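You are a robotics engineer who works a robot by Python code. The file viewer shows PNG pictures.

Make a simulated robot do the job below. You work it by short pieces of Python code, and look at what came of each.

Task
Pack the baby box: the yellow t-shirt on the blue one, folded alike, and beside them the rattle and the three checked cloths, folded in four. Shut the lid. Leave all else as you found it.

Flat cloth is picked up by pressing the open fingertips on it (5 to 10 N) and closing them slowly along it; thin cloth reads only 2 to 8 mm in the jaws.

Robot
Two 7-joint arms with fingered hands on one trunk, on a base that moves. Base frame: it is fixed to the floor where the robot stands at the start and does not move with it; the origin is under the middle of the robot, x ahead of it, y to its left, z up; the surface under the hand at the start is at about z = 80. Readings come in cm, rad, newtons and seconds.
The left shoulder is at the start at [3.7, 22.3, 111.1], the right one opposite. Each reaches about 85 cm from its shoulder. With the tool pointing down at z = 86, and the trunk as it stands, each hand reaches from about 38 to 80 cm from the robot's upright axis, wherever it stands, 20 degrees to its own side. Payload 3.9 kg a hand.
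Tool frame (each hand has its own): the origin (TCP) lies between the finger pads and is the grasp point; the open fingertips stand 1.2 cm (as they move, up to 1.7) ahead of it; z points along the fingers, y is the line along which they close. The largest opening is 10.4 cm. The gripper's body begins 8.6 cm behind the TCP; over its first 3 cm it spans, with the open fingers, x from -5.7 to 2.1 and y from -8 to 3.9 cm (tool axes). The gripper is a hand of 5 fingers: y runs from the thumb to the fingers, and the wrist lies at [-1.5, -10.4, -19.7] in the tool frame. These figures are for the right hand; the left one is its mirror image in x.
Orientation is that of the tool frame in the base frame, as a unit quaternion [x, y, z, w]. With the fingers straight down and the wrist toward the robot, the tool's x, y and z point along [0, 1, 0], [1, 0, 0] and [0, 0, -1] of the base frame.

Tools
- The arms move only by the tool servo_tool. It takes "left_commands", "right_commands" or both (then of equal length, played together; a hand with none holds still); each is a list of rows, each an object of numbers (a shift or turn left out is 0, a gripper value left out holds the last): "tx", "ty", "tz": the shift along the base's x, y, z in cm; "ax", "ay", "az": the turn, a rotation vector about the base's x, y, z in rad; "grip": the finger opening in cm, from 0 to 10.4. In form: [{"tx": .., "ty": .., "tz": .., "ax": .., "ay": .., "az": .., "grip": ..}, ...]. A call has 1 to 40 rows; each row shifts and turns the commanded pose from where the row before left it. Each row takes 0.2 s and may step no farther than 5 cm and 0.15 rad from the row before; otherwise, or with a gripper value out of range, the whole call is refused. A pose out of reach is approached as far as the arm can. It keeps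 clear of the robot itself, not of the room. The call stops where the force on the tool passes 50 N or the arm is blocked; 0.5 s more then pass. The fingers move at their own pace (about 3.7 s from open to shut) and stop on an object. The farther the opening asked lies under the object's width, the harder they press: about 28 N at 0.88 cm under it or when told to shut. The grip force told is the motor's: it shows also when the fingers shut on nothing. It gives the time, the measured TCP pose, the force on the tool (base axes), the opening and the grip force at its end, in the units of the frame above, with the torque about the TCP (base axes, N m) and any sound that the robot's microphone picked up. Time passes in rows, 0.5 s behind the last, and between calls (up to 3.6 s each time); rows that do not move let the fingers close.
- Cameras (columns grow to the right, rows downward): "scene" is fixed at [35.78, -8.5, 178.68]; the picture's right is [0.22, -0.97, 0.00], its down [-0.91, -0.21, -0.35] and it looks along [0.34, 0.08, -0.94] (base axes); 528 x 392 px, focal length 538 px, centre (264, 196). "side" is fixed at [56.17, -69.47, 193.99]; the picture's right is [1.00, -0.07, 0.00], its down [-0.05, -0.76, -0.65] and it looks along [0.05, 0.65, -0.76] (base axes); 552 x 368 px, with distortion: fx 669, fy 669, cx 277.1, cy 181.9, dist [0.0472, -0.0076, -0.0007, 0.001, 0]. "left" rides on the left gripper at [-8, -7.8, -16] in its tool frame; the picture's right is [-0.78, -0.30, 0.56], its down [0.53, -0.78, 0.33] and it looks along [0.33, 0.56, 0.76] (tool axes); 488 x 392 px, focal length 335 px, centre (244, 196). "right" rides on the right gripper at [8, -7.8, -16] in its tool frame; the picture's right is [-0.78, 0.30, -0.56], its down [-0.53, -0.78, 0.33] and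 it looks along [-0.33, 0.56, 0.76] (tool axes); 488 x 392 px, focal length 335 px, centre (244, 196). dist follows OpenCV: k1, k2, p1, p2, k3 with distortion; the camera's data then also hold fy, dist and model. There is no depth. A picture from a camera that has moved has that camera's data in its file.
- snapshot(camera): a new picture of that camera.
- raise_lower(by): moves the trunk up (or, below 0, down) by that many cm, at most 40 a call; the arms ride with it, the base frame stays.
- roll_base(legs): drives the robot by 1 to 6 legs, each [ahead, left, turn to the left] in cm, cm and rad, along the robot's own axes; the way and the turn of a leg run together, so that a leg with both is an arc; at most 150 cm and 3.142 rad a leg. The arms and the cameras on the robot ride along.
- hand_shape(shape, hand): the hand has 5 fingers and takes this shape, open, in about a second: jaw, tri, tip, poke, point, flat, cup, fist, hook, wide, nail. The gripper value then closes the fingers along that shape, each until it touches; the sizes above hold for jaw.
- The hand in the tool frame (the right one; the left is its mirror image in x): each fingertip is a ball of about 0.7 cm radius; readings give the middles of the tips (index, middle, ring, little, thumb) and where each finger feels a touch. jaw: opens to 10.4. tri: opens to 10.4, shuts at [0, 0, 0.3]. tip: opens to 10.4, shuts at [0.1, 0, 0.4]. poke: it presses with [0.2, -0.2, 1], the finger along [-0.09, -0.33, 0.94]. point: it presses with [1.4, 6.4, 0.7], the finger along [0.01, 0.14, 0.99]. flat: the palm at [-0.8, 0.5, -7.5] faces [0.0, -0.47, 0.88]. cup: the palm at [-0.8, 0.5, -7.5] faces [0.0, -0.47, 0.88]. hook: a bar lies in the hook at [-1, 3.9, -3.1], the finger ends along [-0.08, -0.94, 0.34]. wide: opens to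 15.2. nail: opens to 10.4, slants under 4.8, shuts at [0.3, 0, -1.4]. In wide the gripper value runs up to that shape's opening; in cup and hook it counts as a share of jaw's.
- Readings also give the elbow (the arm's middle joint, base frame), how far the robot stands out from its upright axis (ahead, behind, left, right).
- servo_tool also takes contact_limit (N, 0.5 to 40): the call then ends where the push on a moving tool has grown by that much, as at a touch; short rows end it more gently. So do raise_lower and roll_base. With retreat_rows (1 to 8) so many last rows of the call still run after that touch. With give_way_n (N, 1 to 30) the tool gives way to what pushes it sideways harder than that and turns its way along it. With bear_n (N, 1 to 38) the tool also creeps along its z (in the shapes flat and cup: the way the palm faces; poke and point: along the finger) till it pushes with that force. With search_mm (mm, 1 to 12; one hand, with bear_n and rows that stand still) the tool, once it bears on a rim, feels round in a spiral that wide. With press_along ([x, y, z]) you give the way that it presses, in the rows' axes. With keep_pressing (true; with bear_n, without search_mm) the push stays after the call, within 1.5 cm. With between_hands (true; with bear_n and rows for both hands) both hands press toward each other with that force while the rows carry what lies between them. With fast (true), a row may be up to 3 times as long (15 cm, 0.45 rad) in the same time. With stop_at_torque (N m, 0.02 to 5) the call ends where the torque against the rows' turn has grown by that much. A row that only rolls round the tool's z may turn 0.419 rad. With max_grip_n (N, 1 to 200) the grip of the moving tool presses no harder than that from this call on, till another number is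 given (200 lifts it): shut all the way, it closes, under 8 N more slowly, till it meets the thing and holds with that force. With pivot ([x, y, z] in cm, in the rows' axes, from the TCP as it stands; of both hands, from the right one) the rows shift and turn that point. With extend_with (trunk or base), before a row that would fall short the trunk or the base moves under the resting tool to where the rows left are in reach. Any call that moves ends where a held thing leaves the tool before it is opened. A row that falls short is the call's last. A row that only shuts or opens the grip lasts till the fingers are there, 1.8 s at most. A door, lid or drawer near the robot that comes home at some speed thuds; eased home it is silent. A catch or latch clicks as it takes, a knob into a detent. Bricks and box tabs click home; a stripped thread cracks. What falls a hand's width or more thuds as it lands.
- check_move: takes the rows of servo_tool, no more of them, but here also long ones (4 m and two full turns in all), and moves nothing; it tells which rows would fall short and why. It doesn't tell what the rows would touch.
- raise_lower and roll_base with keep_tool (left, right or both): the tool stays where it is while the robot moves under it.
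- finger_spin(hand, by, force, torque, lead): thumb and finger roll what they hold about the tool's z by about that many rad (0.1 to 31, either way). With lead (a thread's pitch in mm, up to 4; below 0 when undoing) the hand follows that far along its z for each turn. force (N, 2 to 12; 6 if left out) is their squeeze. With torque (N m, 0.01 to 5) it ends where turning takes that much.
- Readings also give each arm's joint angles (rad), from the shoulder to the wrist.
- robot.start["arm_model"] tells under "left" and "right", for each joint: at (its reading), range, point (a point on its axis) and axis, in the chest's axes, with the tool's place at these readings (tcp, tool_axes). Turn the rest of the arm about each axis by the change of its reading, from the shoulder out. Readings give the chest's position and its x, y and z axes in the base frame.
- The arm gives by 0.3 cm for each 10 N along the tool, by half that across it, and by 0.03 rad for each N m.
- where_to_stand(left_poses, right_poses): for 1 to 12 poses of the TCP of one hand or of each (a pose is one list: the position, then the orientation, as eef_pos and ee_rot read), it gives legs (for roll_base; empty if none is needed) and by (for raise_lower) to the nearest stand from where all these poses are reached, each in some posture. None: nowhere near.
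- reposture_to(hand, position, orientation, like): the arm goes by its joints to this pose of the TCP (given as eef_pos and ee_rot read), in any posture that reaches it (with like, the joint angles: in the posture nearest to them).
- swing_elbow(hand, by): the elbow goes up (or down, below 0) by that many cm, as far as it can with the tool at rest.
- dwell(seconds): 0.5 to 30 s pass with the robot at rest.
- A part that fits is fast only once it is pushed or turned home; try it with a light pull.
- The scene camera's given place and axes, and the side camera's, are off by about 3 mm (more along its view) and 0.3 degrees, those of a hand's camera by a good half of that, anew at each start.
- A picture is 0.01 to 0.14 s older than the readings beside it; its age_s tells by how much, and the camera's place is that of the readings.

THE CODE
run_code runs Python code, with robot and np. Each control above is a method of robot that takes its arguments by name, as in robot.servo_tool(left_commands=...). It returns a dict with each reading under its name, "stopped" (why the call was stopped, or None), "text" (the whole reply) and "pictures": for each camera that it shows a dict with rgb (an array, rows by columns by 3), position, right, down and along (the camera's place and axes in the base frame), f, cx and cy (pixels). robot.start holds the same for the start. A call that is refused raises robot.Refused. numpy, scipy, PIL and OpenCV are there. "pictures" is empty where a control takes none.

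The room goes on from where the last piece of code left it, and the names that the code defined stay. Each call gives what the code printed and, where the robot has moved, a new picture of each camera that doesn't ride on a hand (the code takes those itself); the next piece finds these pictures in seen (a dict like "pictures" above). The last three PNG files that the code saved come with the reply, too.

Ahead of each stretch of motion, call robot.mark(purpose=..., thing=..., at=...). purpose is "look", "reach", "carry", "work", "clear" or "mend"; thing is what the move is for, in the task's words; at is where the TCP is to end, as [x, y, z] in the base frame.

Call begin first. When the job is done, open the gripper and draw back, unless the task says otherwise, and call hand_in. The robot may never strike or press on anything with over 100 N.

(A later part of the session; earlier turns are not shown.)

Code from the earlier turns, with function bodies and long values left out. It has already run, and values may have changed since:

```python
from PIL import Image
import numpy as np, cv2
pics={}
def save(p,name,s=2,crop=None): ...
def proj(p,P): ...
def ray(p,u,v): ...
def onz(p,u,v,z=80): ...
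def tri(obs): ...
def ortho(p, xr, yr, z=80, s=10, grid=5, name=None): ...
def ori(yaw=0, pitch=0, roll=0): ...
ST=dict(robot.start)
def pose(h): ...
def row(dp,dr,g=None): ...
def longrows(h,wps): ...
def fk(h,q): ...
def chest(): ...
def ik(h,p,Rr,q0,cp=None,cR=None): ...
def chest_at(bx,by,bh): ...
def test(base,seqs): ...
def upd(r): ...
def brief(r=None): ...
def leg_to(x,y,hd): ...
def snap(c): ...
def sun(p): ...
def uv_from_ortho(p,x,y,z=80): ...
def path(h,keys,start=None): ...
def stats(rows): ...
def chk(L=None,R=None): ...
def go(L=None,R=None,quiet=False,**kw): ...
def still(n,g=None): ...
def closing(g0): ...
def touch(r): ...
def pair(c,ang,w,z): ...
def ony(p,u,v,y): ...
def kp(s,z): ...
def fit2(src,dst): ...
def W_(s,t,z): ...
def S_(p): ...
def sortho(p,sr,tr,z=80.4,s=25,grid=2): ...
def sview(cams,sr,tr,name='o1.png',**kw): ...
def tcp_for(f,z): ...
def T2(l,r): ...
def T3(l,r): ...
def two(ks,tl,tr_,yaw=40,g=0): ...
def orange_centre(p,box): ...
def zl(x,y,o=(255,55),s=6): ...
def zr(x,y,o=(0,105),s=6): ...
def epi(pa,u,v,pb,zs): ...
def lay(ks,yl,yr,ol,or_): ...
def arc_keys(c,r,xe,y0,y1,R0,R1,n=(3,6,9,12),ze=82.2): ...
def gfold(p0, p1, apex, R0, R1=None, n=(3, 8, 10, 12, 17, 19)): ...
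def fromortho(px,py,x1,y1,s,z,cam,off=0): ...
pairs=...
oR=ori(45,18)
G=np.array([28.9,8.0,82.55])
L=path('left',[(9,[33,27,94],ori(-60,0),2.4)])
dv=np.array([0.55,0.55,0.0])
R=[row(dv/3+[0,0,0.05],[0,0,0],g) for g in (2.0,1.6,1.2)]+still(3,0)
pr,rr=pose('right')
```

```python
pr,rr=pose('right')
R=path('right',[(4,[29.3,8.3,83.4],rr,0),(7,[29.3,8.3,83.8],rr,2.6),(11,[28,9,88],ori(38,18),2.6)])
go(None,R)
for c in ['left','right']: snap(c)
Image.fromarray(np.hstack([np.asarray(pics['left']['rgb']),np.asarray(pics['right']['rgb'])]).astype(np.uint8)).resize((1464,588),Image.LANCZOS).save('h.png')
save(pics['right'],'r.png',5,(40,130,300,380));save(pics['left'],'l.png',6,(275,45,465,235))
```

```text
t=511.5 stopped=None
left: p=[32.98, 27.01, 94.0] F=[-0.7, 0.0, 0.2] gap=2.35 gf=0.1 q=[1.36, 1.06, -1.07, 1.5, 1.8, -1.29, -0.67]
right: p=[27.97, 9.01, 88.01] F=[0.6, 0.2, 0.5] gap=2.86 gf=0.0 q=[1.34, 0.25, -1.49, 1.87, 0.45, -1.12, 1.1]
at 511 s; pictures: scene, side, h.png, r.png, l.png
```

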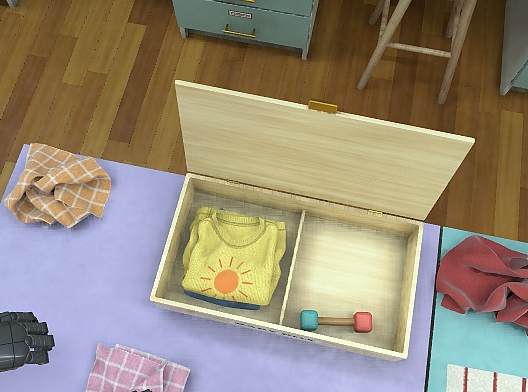

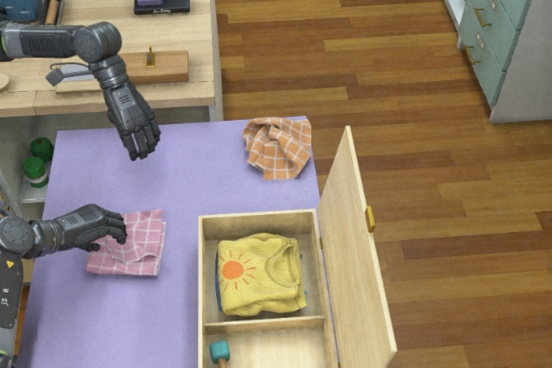

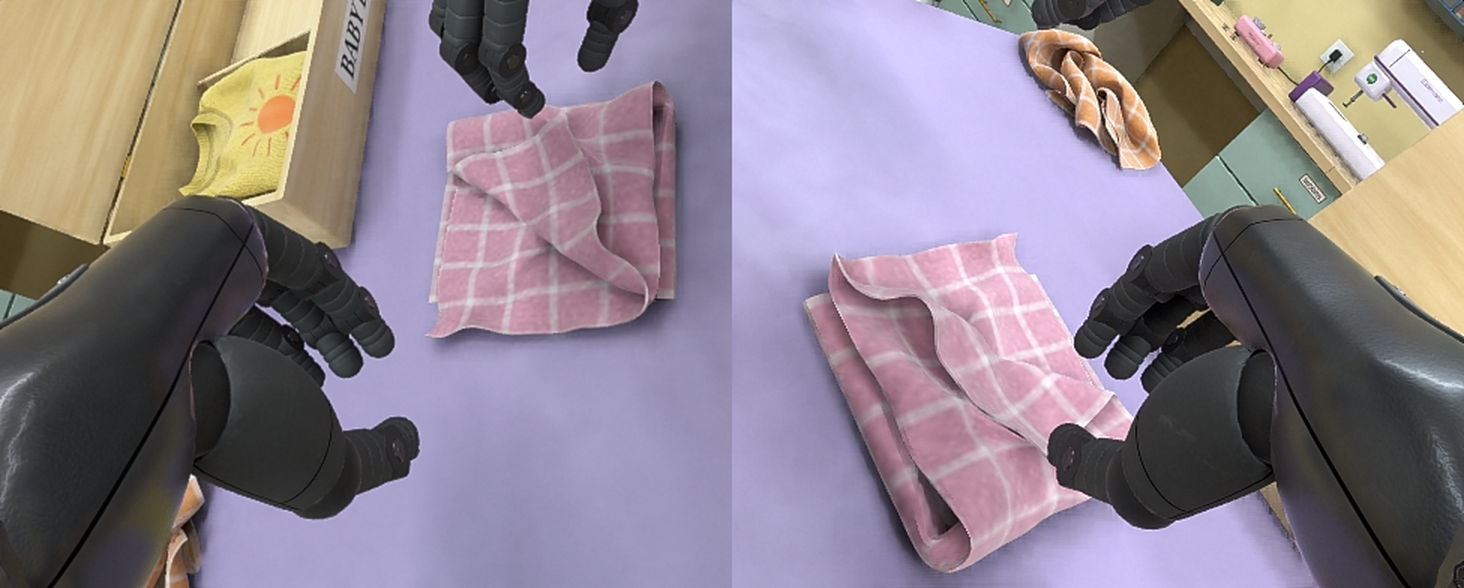

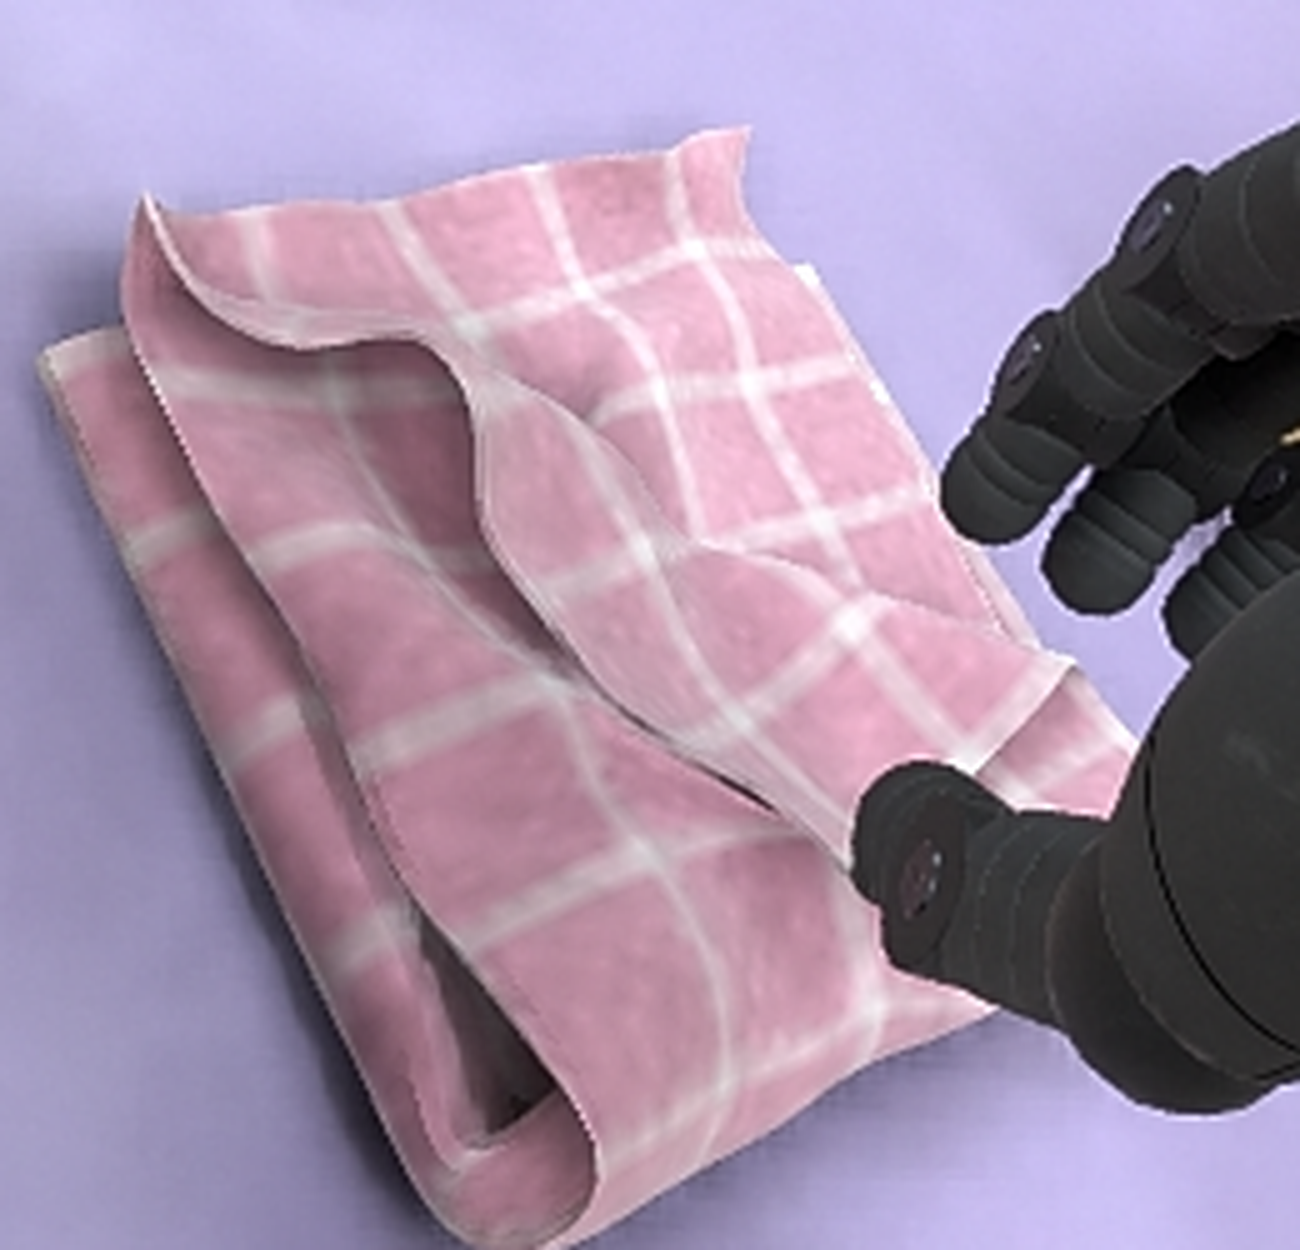

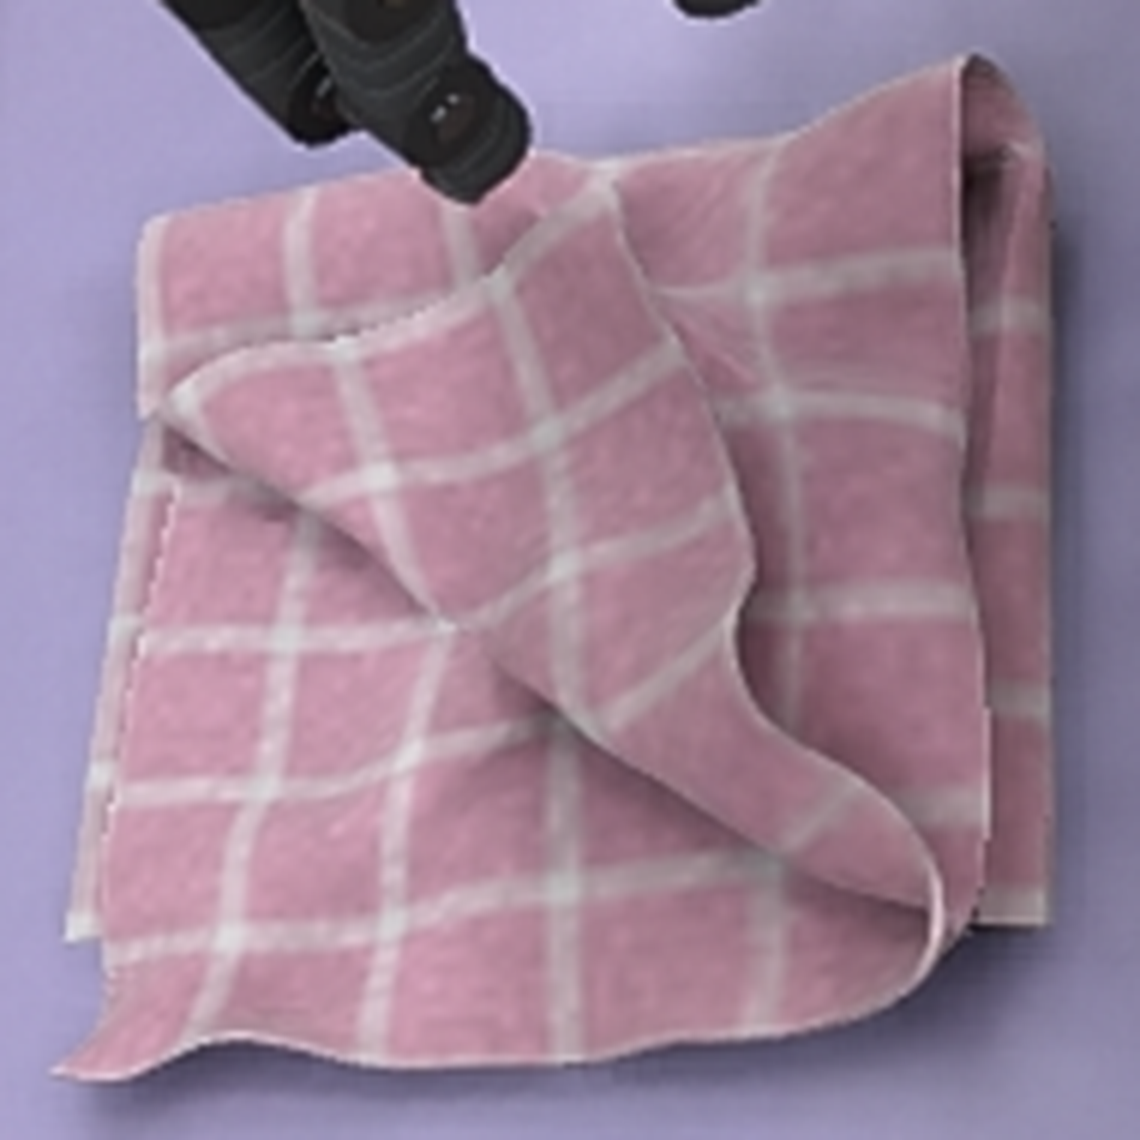

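```python
oR=ori(32,30);off=oR.apply([0,-2.7,0.2]);print(off)
T=lambda x,y,z:np.array([x,y,z])-off
R=path('right',[(4,T(25.6,13.6,83.8),oR,4.0),(7,T(27.7,14.7,82.35),oR,4.0),(10,T(30.5,14.6,82.2),oR,4.0),(15,T(35,16,82.3),oR,4.0),(20,T(39.3,20.8,82.3),oR,4.0),(23,T(39,21,86.5),ori(35,22),4.0)])
L=path('left',[(7,[28,36,97],ori(-60,0),2.4)])+still(16,2.4)
q=np.array(ST['right_joint angles'])
for p in (T(27.7,14.7,82.3),T(39.3,20.8,82.3)):
    q,e,er,J=ik('right',p,oR,q);print(round(e,2),q.round(2),J[3].round(0))
if chk(L,R):
    go(L[:10],R[:10]);print(ST['right_elbow'])
    for c in ['left','right']: snap(c)
    Image.fromarray(np.hstack([np.asarray(pics['left']['rgb']),np.asarray(pics['right']['rgb'])]).astype(np.uint8)).resize((1464,588),Image.LANCZOS).save('h.png')
```

```text
[-1.89815942 -1.18610164 -1.52320508]
0.0 [ 1.17  0.05 -1.56  1.64 -0.03 -1.09  1.33] [ 13. -26.  96.]
0.0 [ 1.27 -0.23 -1.52  0.95  0.12 -0.68  1.23] [ 13. -17. 100.]
L (23, np.float64(1.53), np.float64(0.001))
R (23, np.float64(2.11), np.float64(0.058))
['every row is in reach']
t=513.9 stopped=None
left: p=[28.04, 35.97, 97.09] F=[-0.3, -0.3, 0.3] gap=2.35 gf=0.1 q=[1.38, 1.27, -1.03, 1.51, 1.94, -1.4, -0.83]
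right: p=[32.45, 15.79, 83.72] F=[0.6, 0.9, 0.7] gap=4.11 gf=0.0 q=[1.19, 0.05, -1.55, 1.56, 0.0, -1.0, 1.32]
[13.6, -25.9, 96.9]
at 514 s; pictures: scene, side, h.png
```

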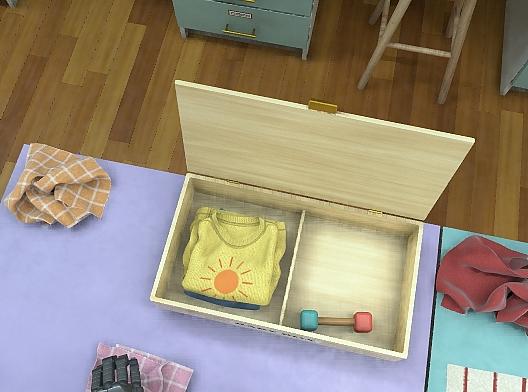

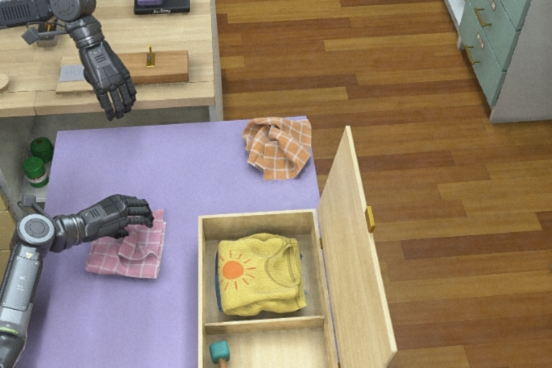

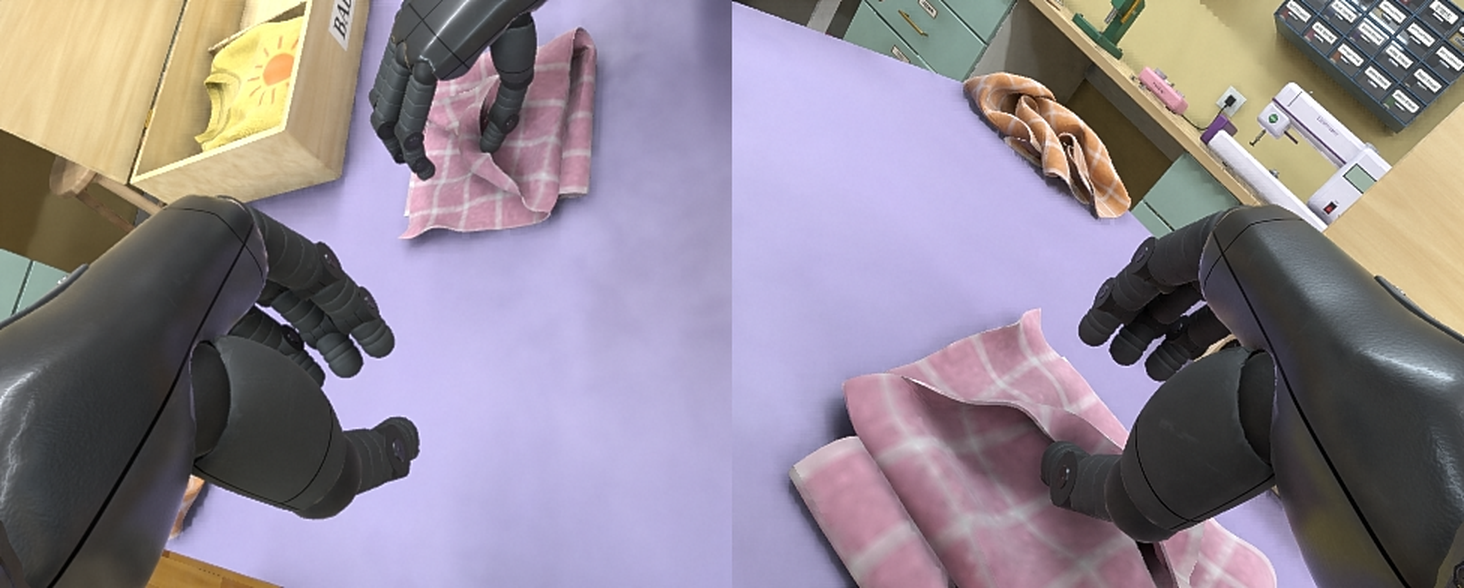

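```python
snap('side');snap('scene')
save(pics['side'],'side.png',9,(75,190,185,290));save(pics['left'],'l.png',7,(245,0,415,170));save(pics['right'],'r.png',3.5,(20,190,380,392))
print(ST['right_touch'])
```

```text
[[1.01, 2.14, 1.18], [-0.72, 2.1, 1.21], None, None, None]
at 514 s; pictures: side.png, l.png, r.png
```

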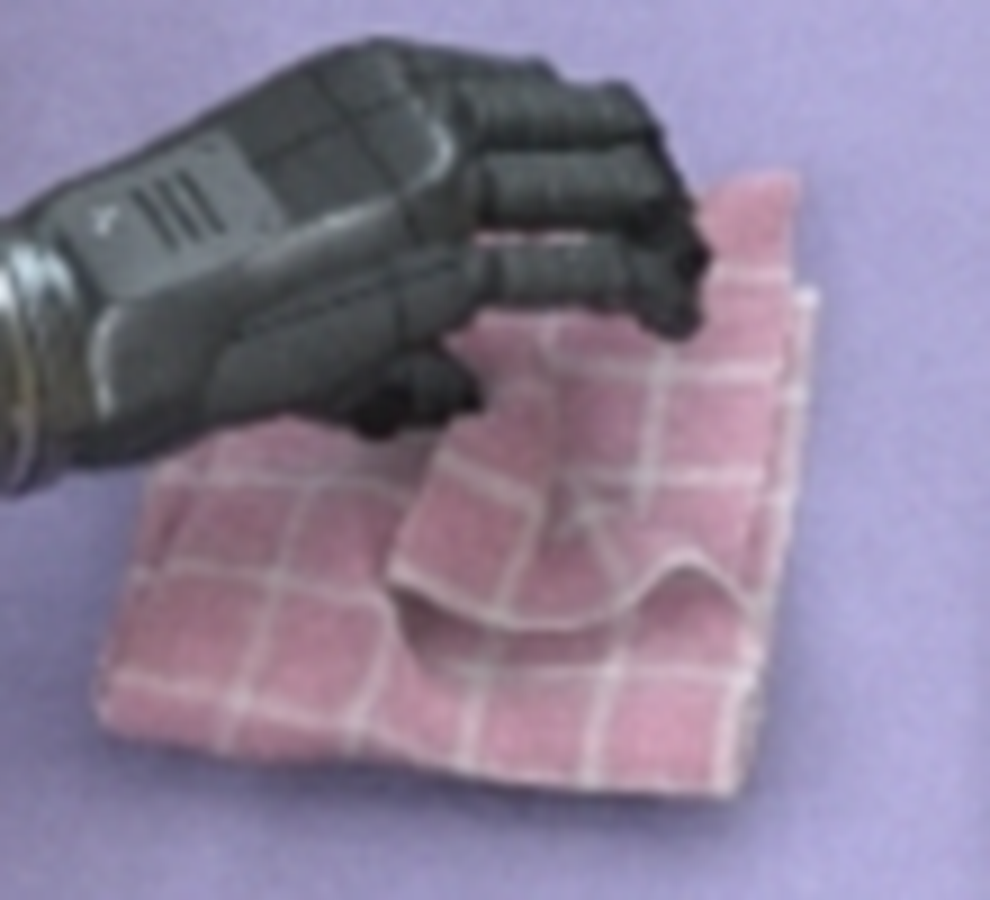

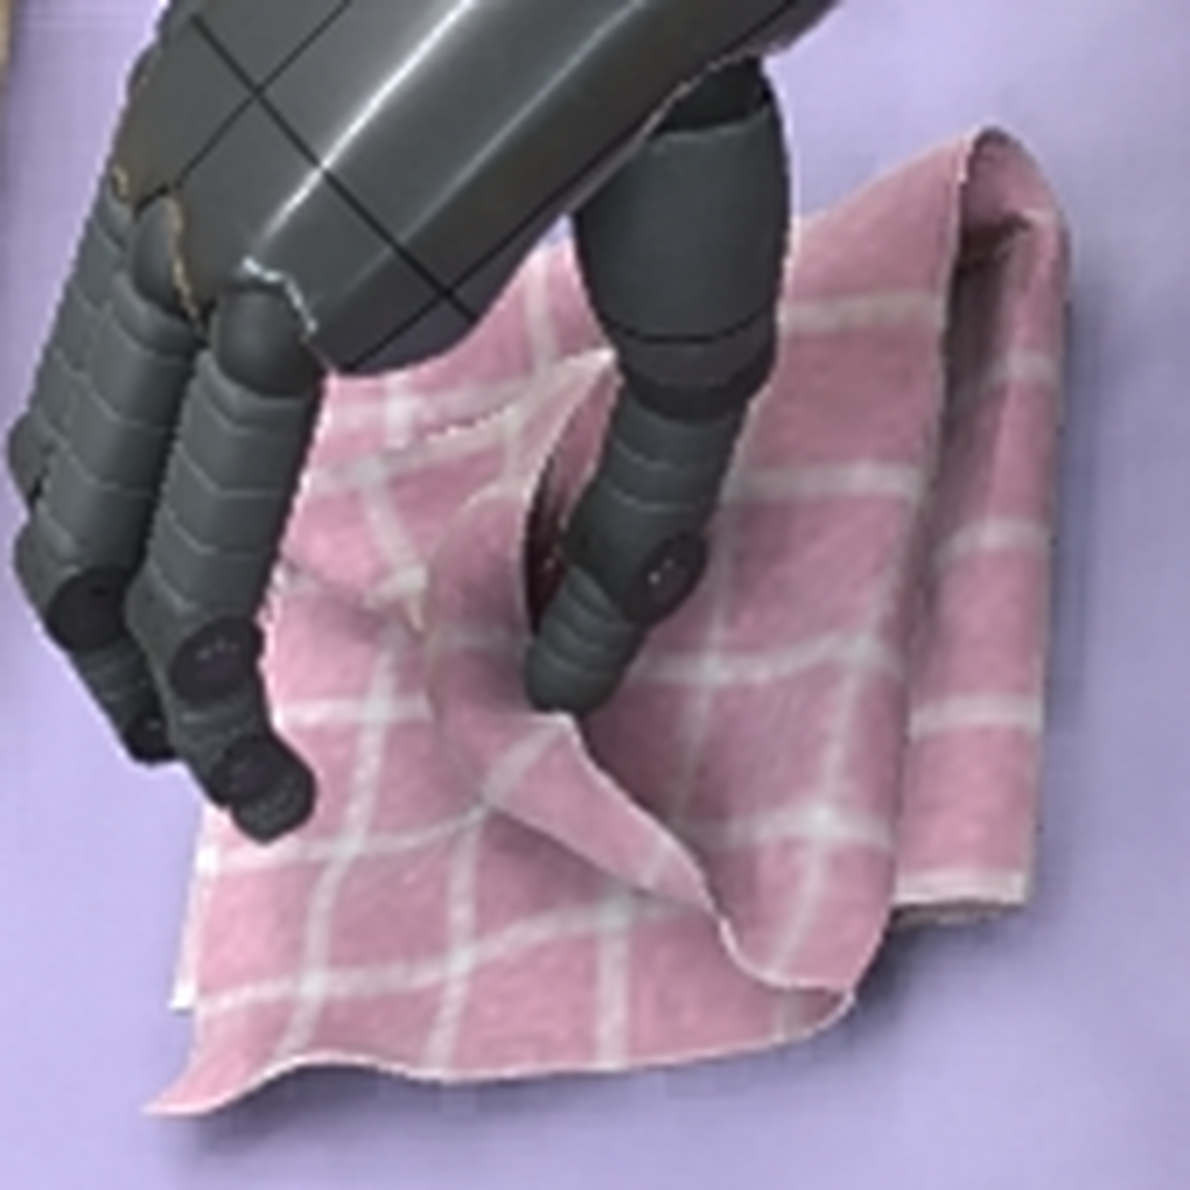

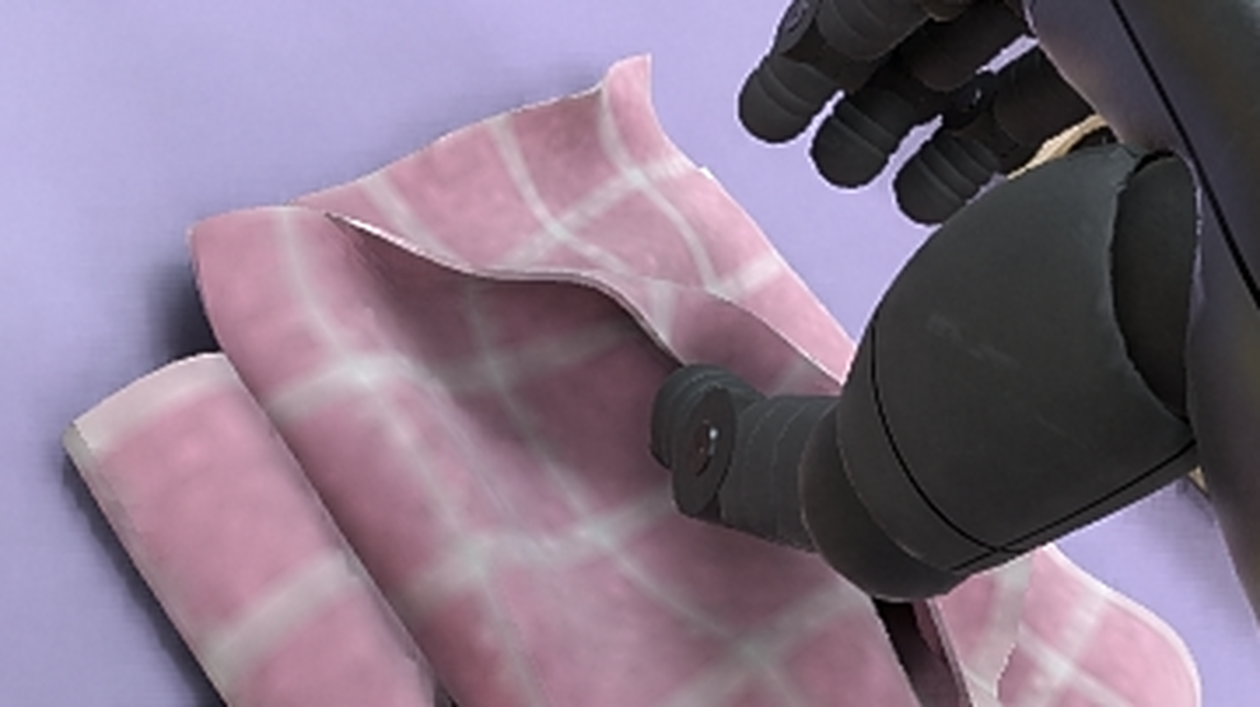

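```python
zs=lambda x,y:(75+x/9,190+y/9)
zL=lambda x,y:(245+x/7,y/7)
for n,a,b in [('corner',(390,578),(612,350)),('e1',(440,465),(530,490)),('k1',(505,625),(520,405)),('u',(372,600),(740,480)),('x11',(535,500),(470,510))]:
    X,e=tri([(pics['side'],*zs(*a)),(pics['left'],*zL(*b))]);print(n,X.round(1),e)
pr,rr=pose('right');print(pr+rr.apply(ST['right_fingertips'][4]),pr+rr.apply(ST['right_fingertips'][0]))
```

```text
corner [29.8  9.  82.9] [array([ 0.1, -0.1]), array([ 0.2, -0.1])]
e1 [30.8 11.7 83.3] [array([ 0.5, -0.2]), array([ 0.9, -0.5])]
k1 [32.1  8.4 81.6] [array([-0.4,  0.1]), array([-0.6,  0.4])]
u [28.6 10.2 80.3] [array([-0.9,  0.3]), array([-1.4,  0.8])]
x11 [32.6 11.1 82.5] [array([-0.8,  0.4]), array([-1.4,  0.8])]
[30.5122302  14.59276251 82.02498655] [34.07033058 17.53432984 84.67892765]
at 514 s; pictures: none, as the robot has not moved
```

```python
pr,rr=pose('right')
R=path('right',[(3,[31.2,13,83.5],rr,3.2),(6,[31.0,10.4,83.1],rr,2.4),(8,[31.6,10.5,83.0],rr,2.0)])+[row([0.1,0.05,0],[0,0,0],g) for g in (1.6,1.2)]+still(3,0)
go(None,R,max_grip_n=12)
pr,rr=pose('right')
go(None,path('right',[(4,pr+[1.0,2.2,2.3],rr,0)]))
for c in ['left','right','side']: snap(c)
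save(pics['side'],'side.png',8,(75,180,185,290));save(pics['left'],'l.png',6,(245,0,415,170));save(pics['right'],'r.png',2)
```

```text
t=516.9 stopped=stopped in row 11 (right hand): the held thing left the tool; the commanded pose is now the measured one
left: p=[28.05, 35.96, 97.08] F=[-0.3, -0.4, 0.3] gap=2.35 gf=0.0 q=[1.38, 1.27, -1.03, 1.51, 1.94, -1.4, -0.83]
right: p=[31.78, 10.6, 83.0] F=[0.2, 0.3, 0.6] gap=0.07 gf=0.1 q=[1.17, 0.21, -1.56, 1.72, -0.02, -1.0, 1.32]
t=518.7 stopped=None
left: p=[28.05, 35.95, 97.09] F=[-0.3, -0.3, 0.3] gap=2.35 gf=0.1 q=[1.38, 1.27, -1.03, 1.51, 1.94, -1.4, -0.83]
right: p=[32.8, 12.79, 85.31] F=[-0.1, 0.4, 0.7] gap=0.0 gf=12.0 q=[1.21, 0.14, -1.52, 1.66, 0.05, -1.01, 1.28]
at 519 s; pictures: scene, side, side.png, l.png, r.png
```

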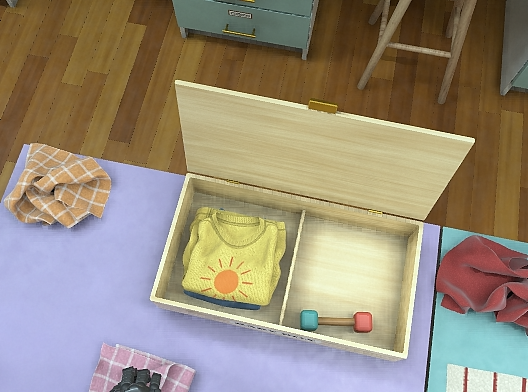

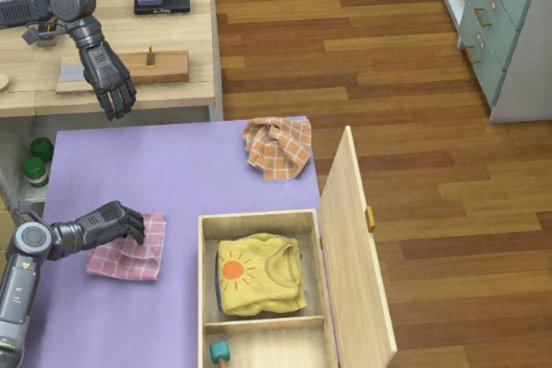

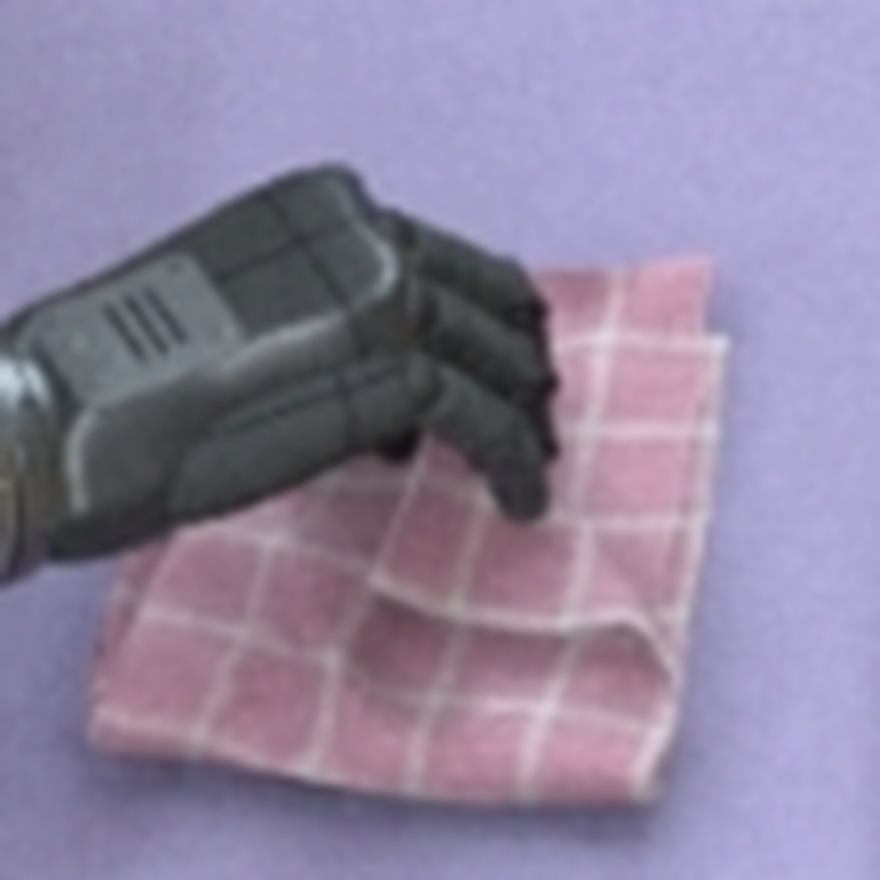

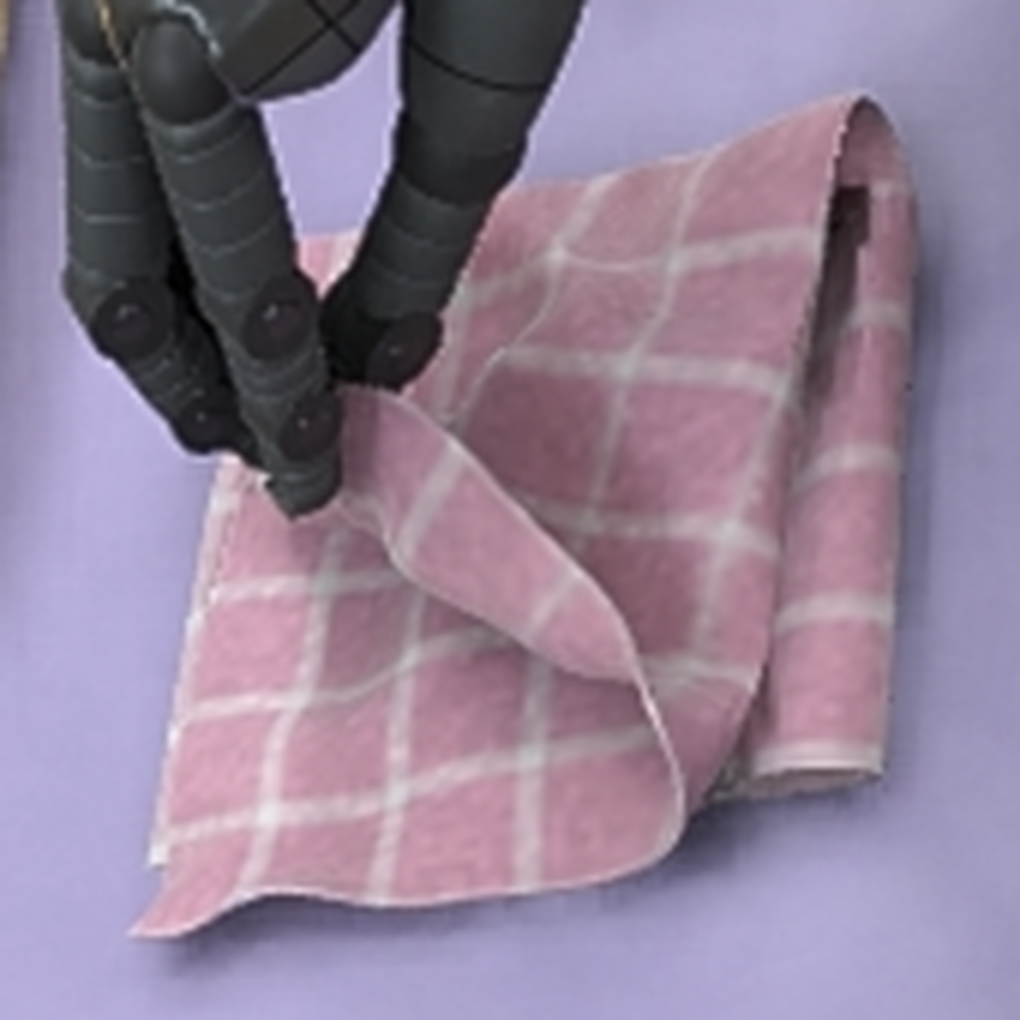

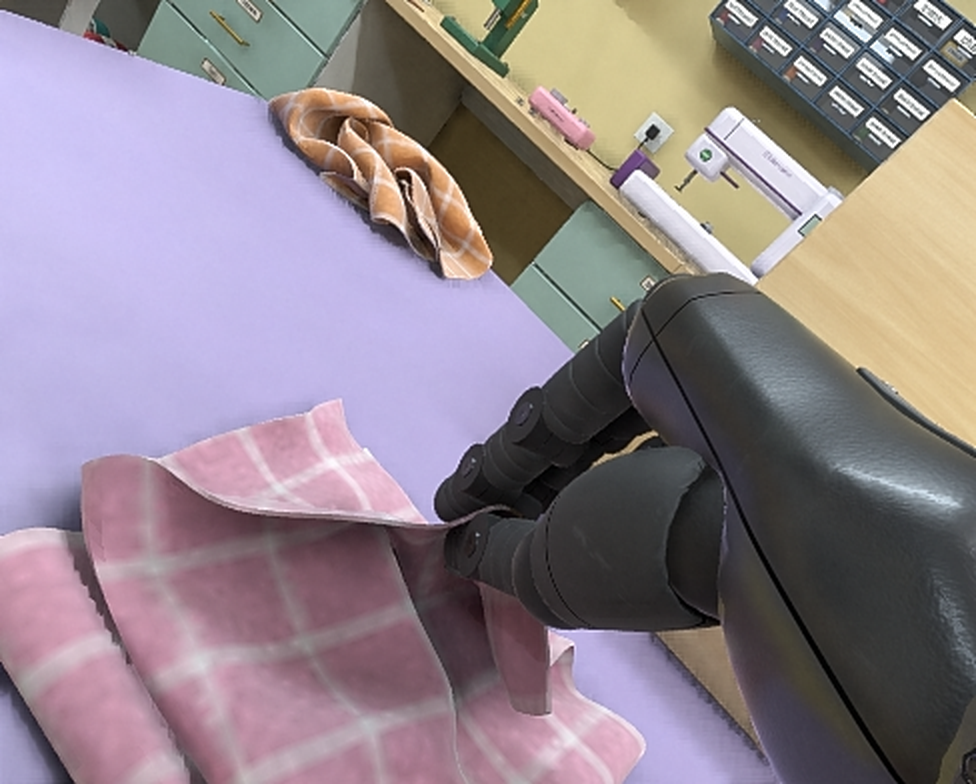

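```python
R=path('right',[(4,[33.3,15.2,86.2],ori(50,20),0),(8,[33.6,17.6,84.3],ori(66,6),0),(10,[33.6,18.2,82.8],ori(72,0),0)])
if chk(None,R):
    go(None,R)
    for c in ['left','right','side']: snap(c)
    save(pics['side'],'side.png',8,(75,180,185,290));save(pics['left'],'l.png',6,(245,0,415,190));save(pics['right'],'r.png',2)
```

```text
R (10, np.float64(0.87), np.float64(0.093))
['every row is in reach']
t=521.3 stopped=None
left: p=[28.06, 35.95, 97.09] F=[-0.1, -0.3, 0.2] gap=2.35 gf=0.1 q=[1.38, 1.27, -1.03, 1.51, 1.94, -1.4, -0.82]
right: p=[33.65, 18.12, 82.84] F=[0.6, 0.8, 0.4] gap=0.0 gf=12.1 q=[1.47, -0.19, -1.57, 0.86, 1.57, -0.84, -0.26]
at 521 s; pictures: scene, side, side.png, l.png, r.png
```

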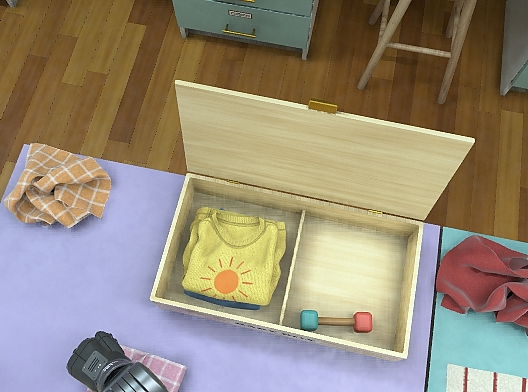

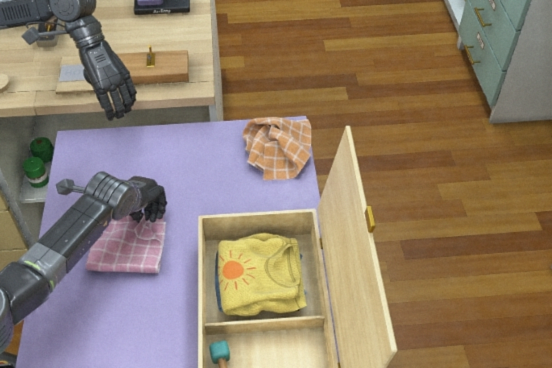

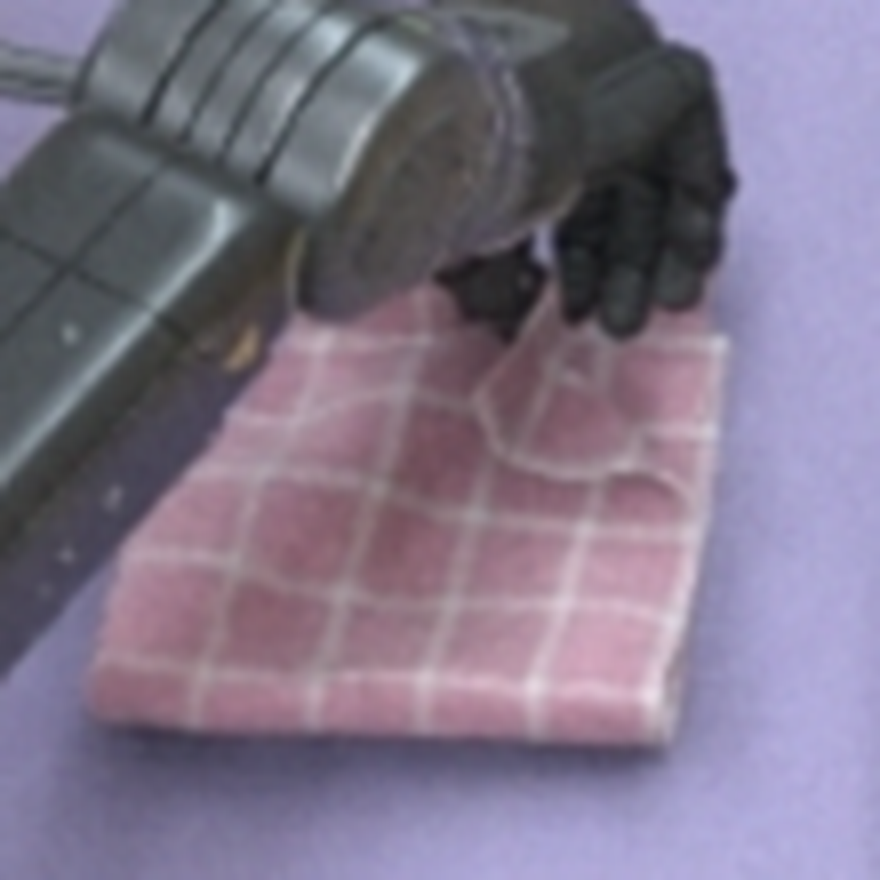

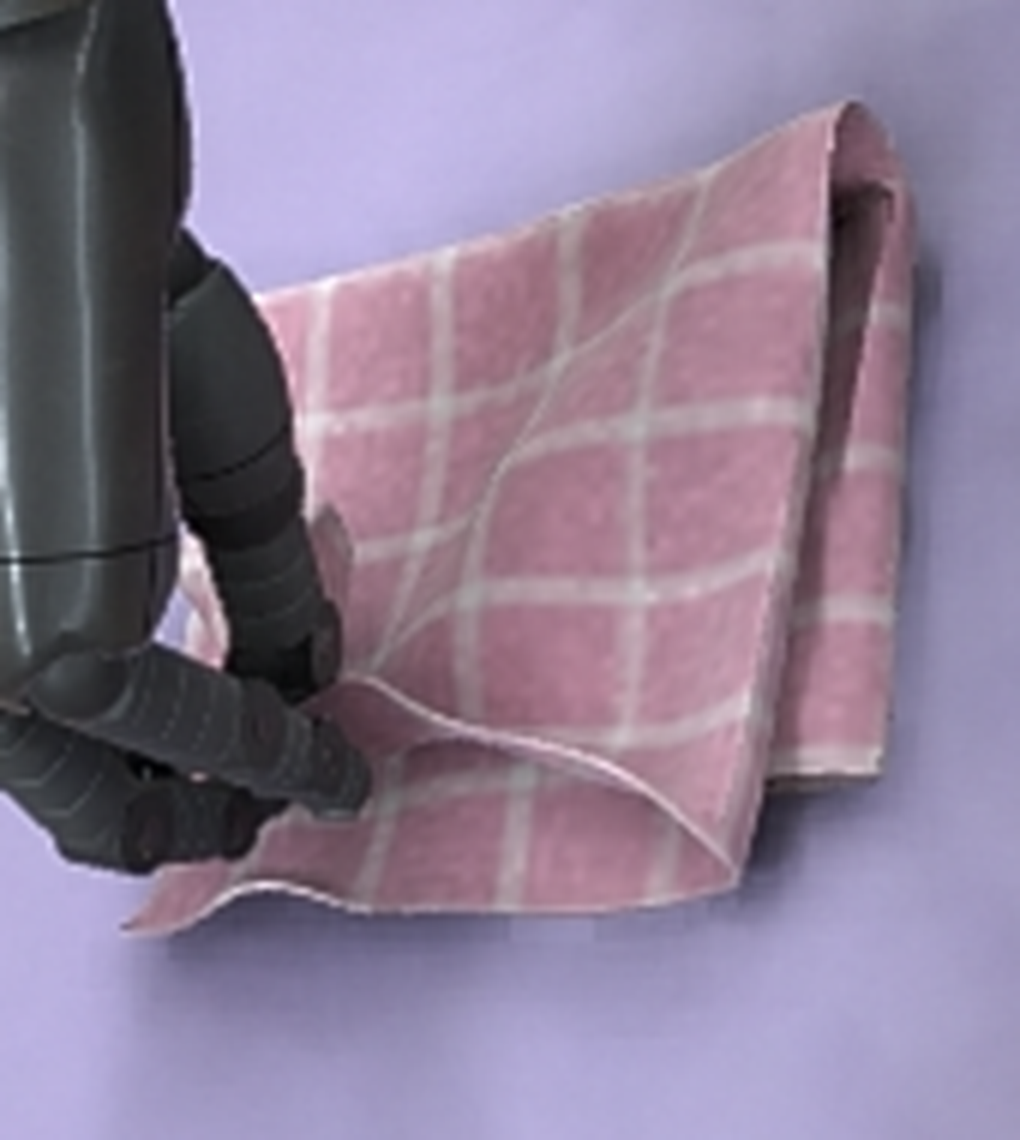

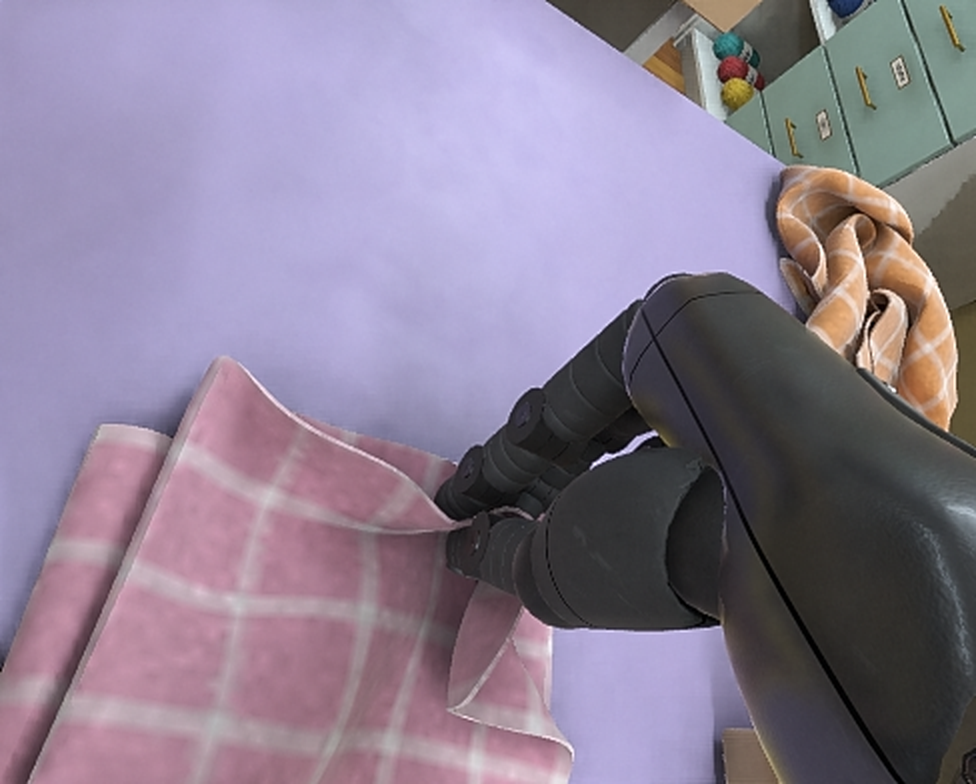

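```python
pr,rr=pose('right')
R=path('right',[(3,[33.4,17.9,82.8],rr,2.4),(5,[34.6,17.6,82.8],ori(66,0),2.4),(11,[39.8,20.6,82.7],ori(55,0),2.4),(13,[39.6,20.4,85.5],ori(55,0),2.4),(21,[31,5,92],ori(80,0),2.4)])
if chk(None,R):
    robot.mark(purpose='clear',thing='pink checked cloth',at=[31,5,92])
    go(None,R)
    for c in ['left','right','side']: snap(c)
    Image.fromarray(np.hstack([ortho(pics[c],(20,42),(1,23),z=81.3,s=30,grid=2) for c in ['left','right']])).save('o2.png')
    Image.fromarray(np.hstack([np.asarray(pics['left']['rgb']),np.asarray(pics['right']['rgb'])]).astype(np.uint8)).resize((1464,588),Image.LANCZOS).save('h.png')
```

```text
R (21, np.float64(3.71), np.float64(0.055))
['right hand would fall short: row 10 (row 10: joint 2 at its end (1 is at the shoulder); short by 1.1 cm and 0.035 rad; another posture of the arm reaches the last pose; with extend_with the robot looks for a place from which the rows are in reach)']
at 521 s; pictures: scene, side
```

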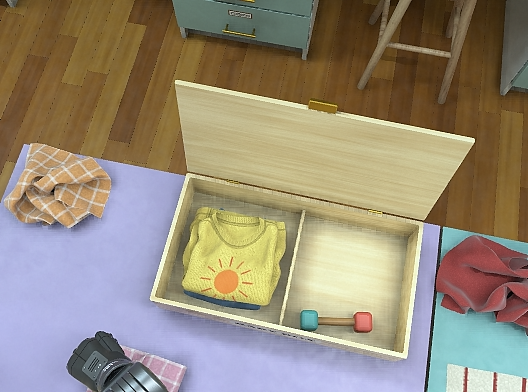

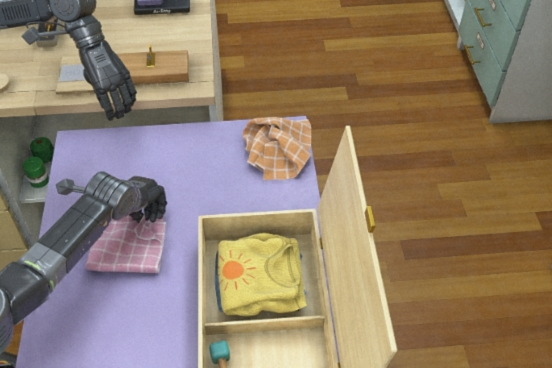

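```python
R=path('right',[(3,[33.4,17.9,82.9],ori(70,3),2.4),(5,[34.6,17.6,83.1],ori(62,10),2.4),(11,[39.9,20.2,83.2],ori(50,17),2.4),(13,[39.4,19.8,86],ori(52,15),2.4),(21,[31,5,92],ori(80,3),2.4)])
if chk(None,R):
    robot.mark(purpose='clear',thing='pink checked cloth',at=[31,5,92])
    go(None,R)
    for c in ['left','right','side']: snap(c)
    Image.fromarray(np.hstack([ortho(pics[c],(20,42),(1,23),z=81.3,s=30,grid=2) for c in ['left','right']])).save('o2.png')
    Image.fromarray(np.hstack([np.asarray(pics['left']['rgb']),np.asarray(pics['right']['rgb'])]).astype(np.uint8)).resize((1464,588),Image.LANCZOS).save('h.png')
```

```text
R (21, np.float64(3.45), np.float64(0.093))
['every row is in reach']
t=526.0 stopped=None
left: p=[28.06, 35.99, 97.08] F=[-0.1, -0.3, 0.1] gap=2.35 gf=0.1 q=[1.38, 1.27, -1.03, 1.51, 1.94, -1.4, -0.83]
right: p=[30.95, 5.01, 92.02] F=[1.1, 0.3, 0.2] gap=2.6 gf=0.1 q=[1.56, 0.28, -1.43, 1.44, 1.64, -0.99, -0.29]
at 526 s; pictures: scene, side, o2.png, h.png
```

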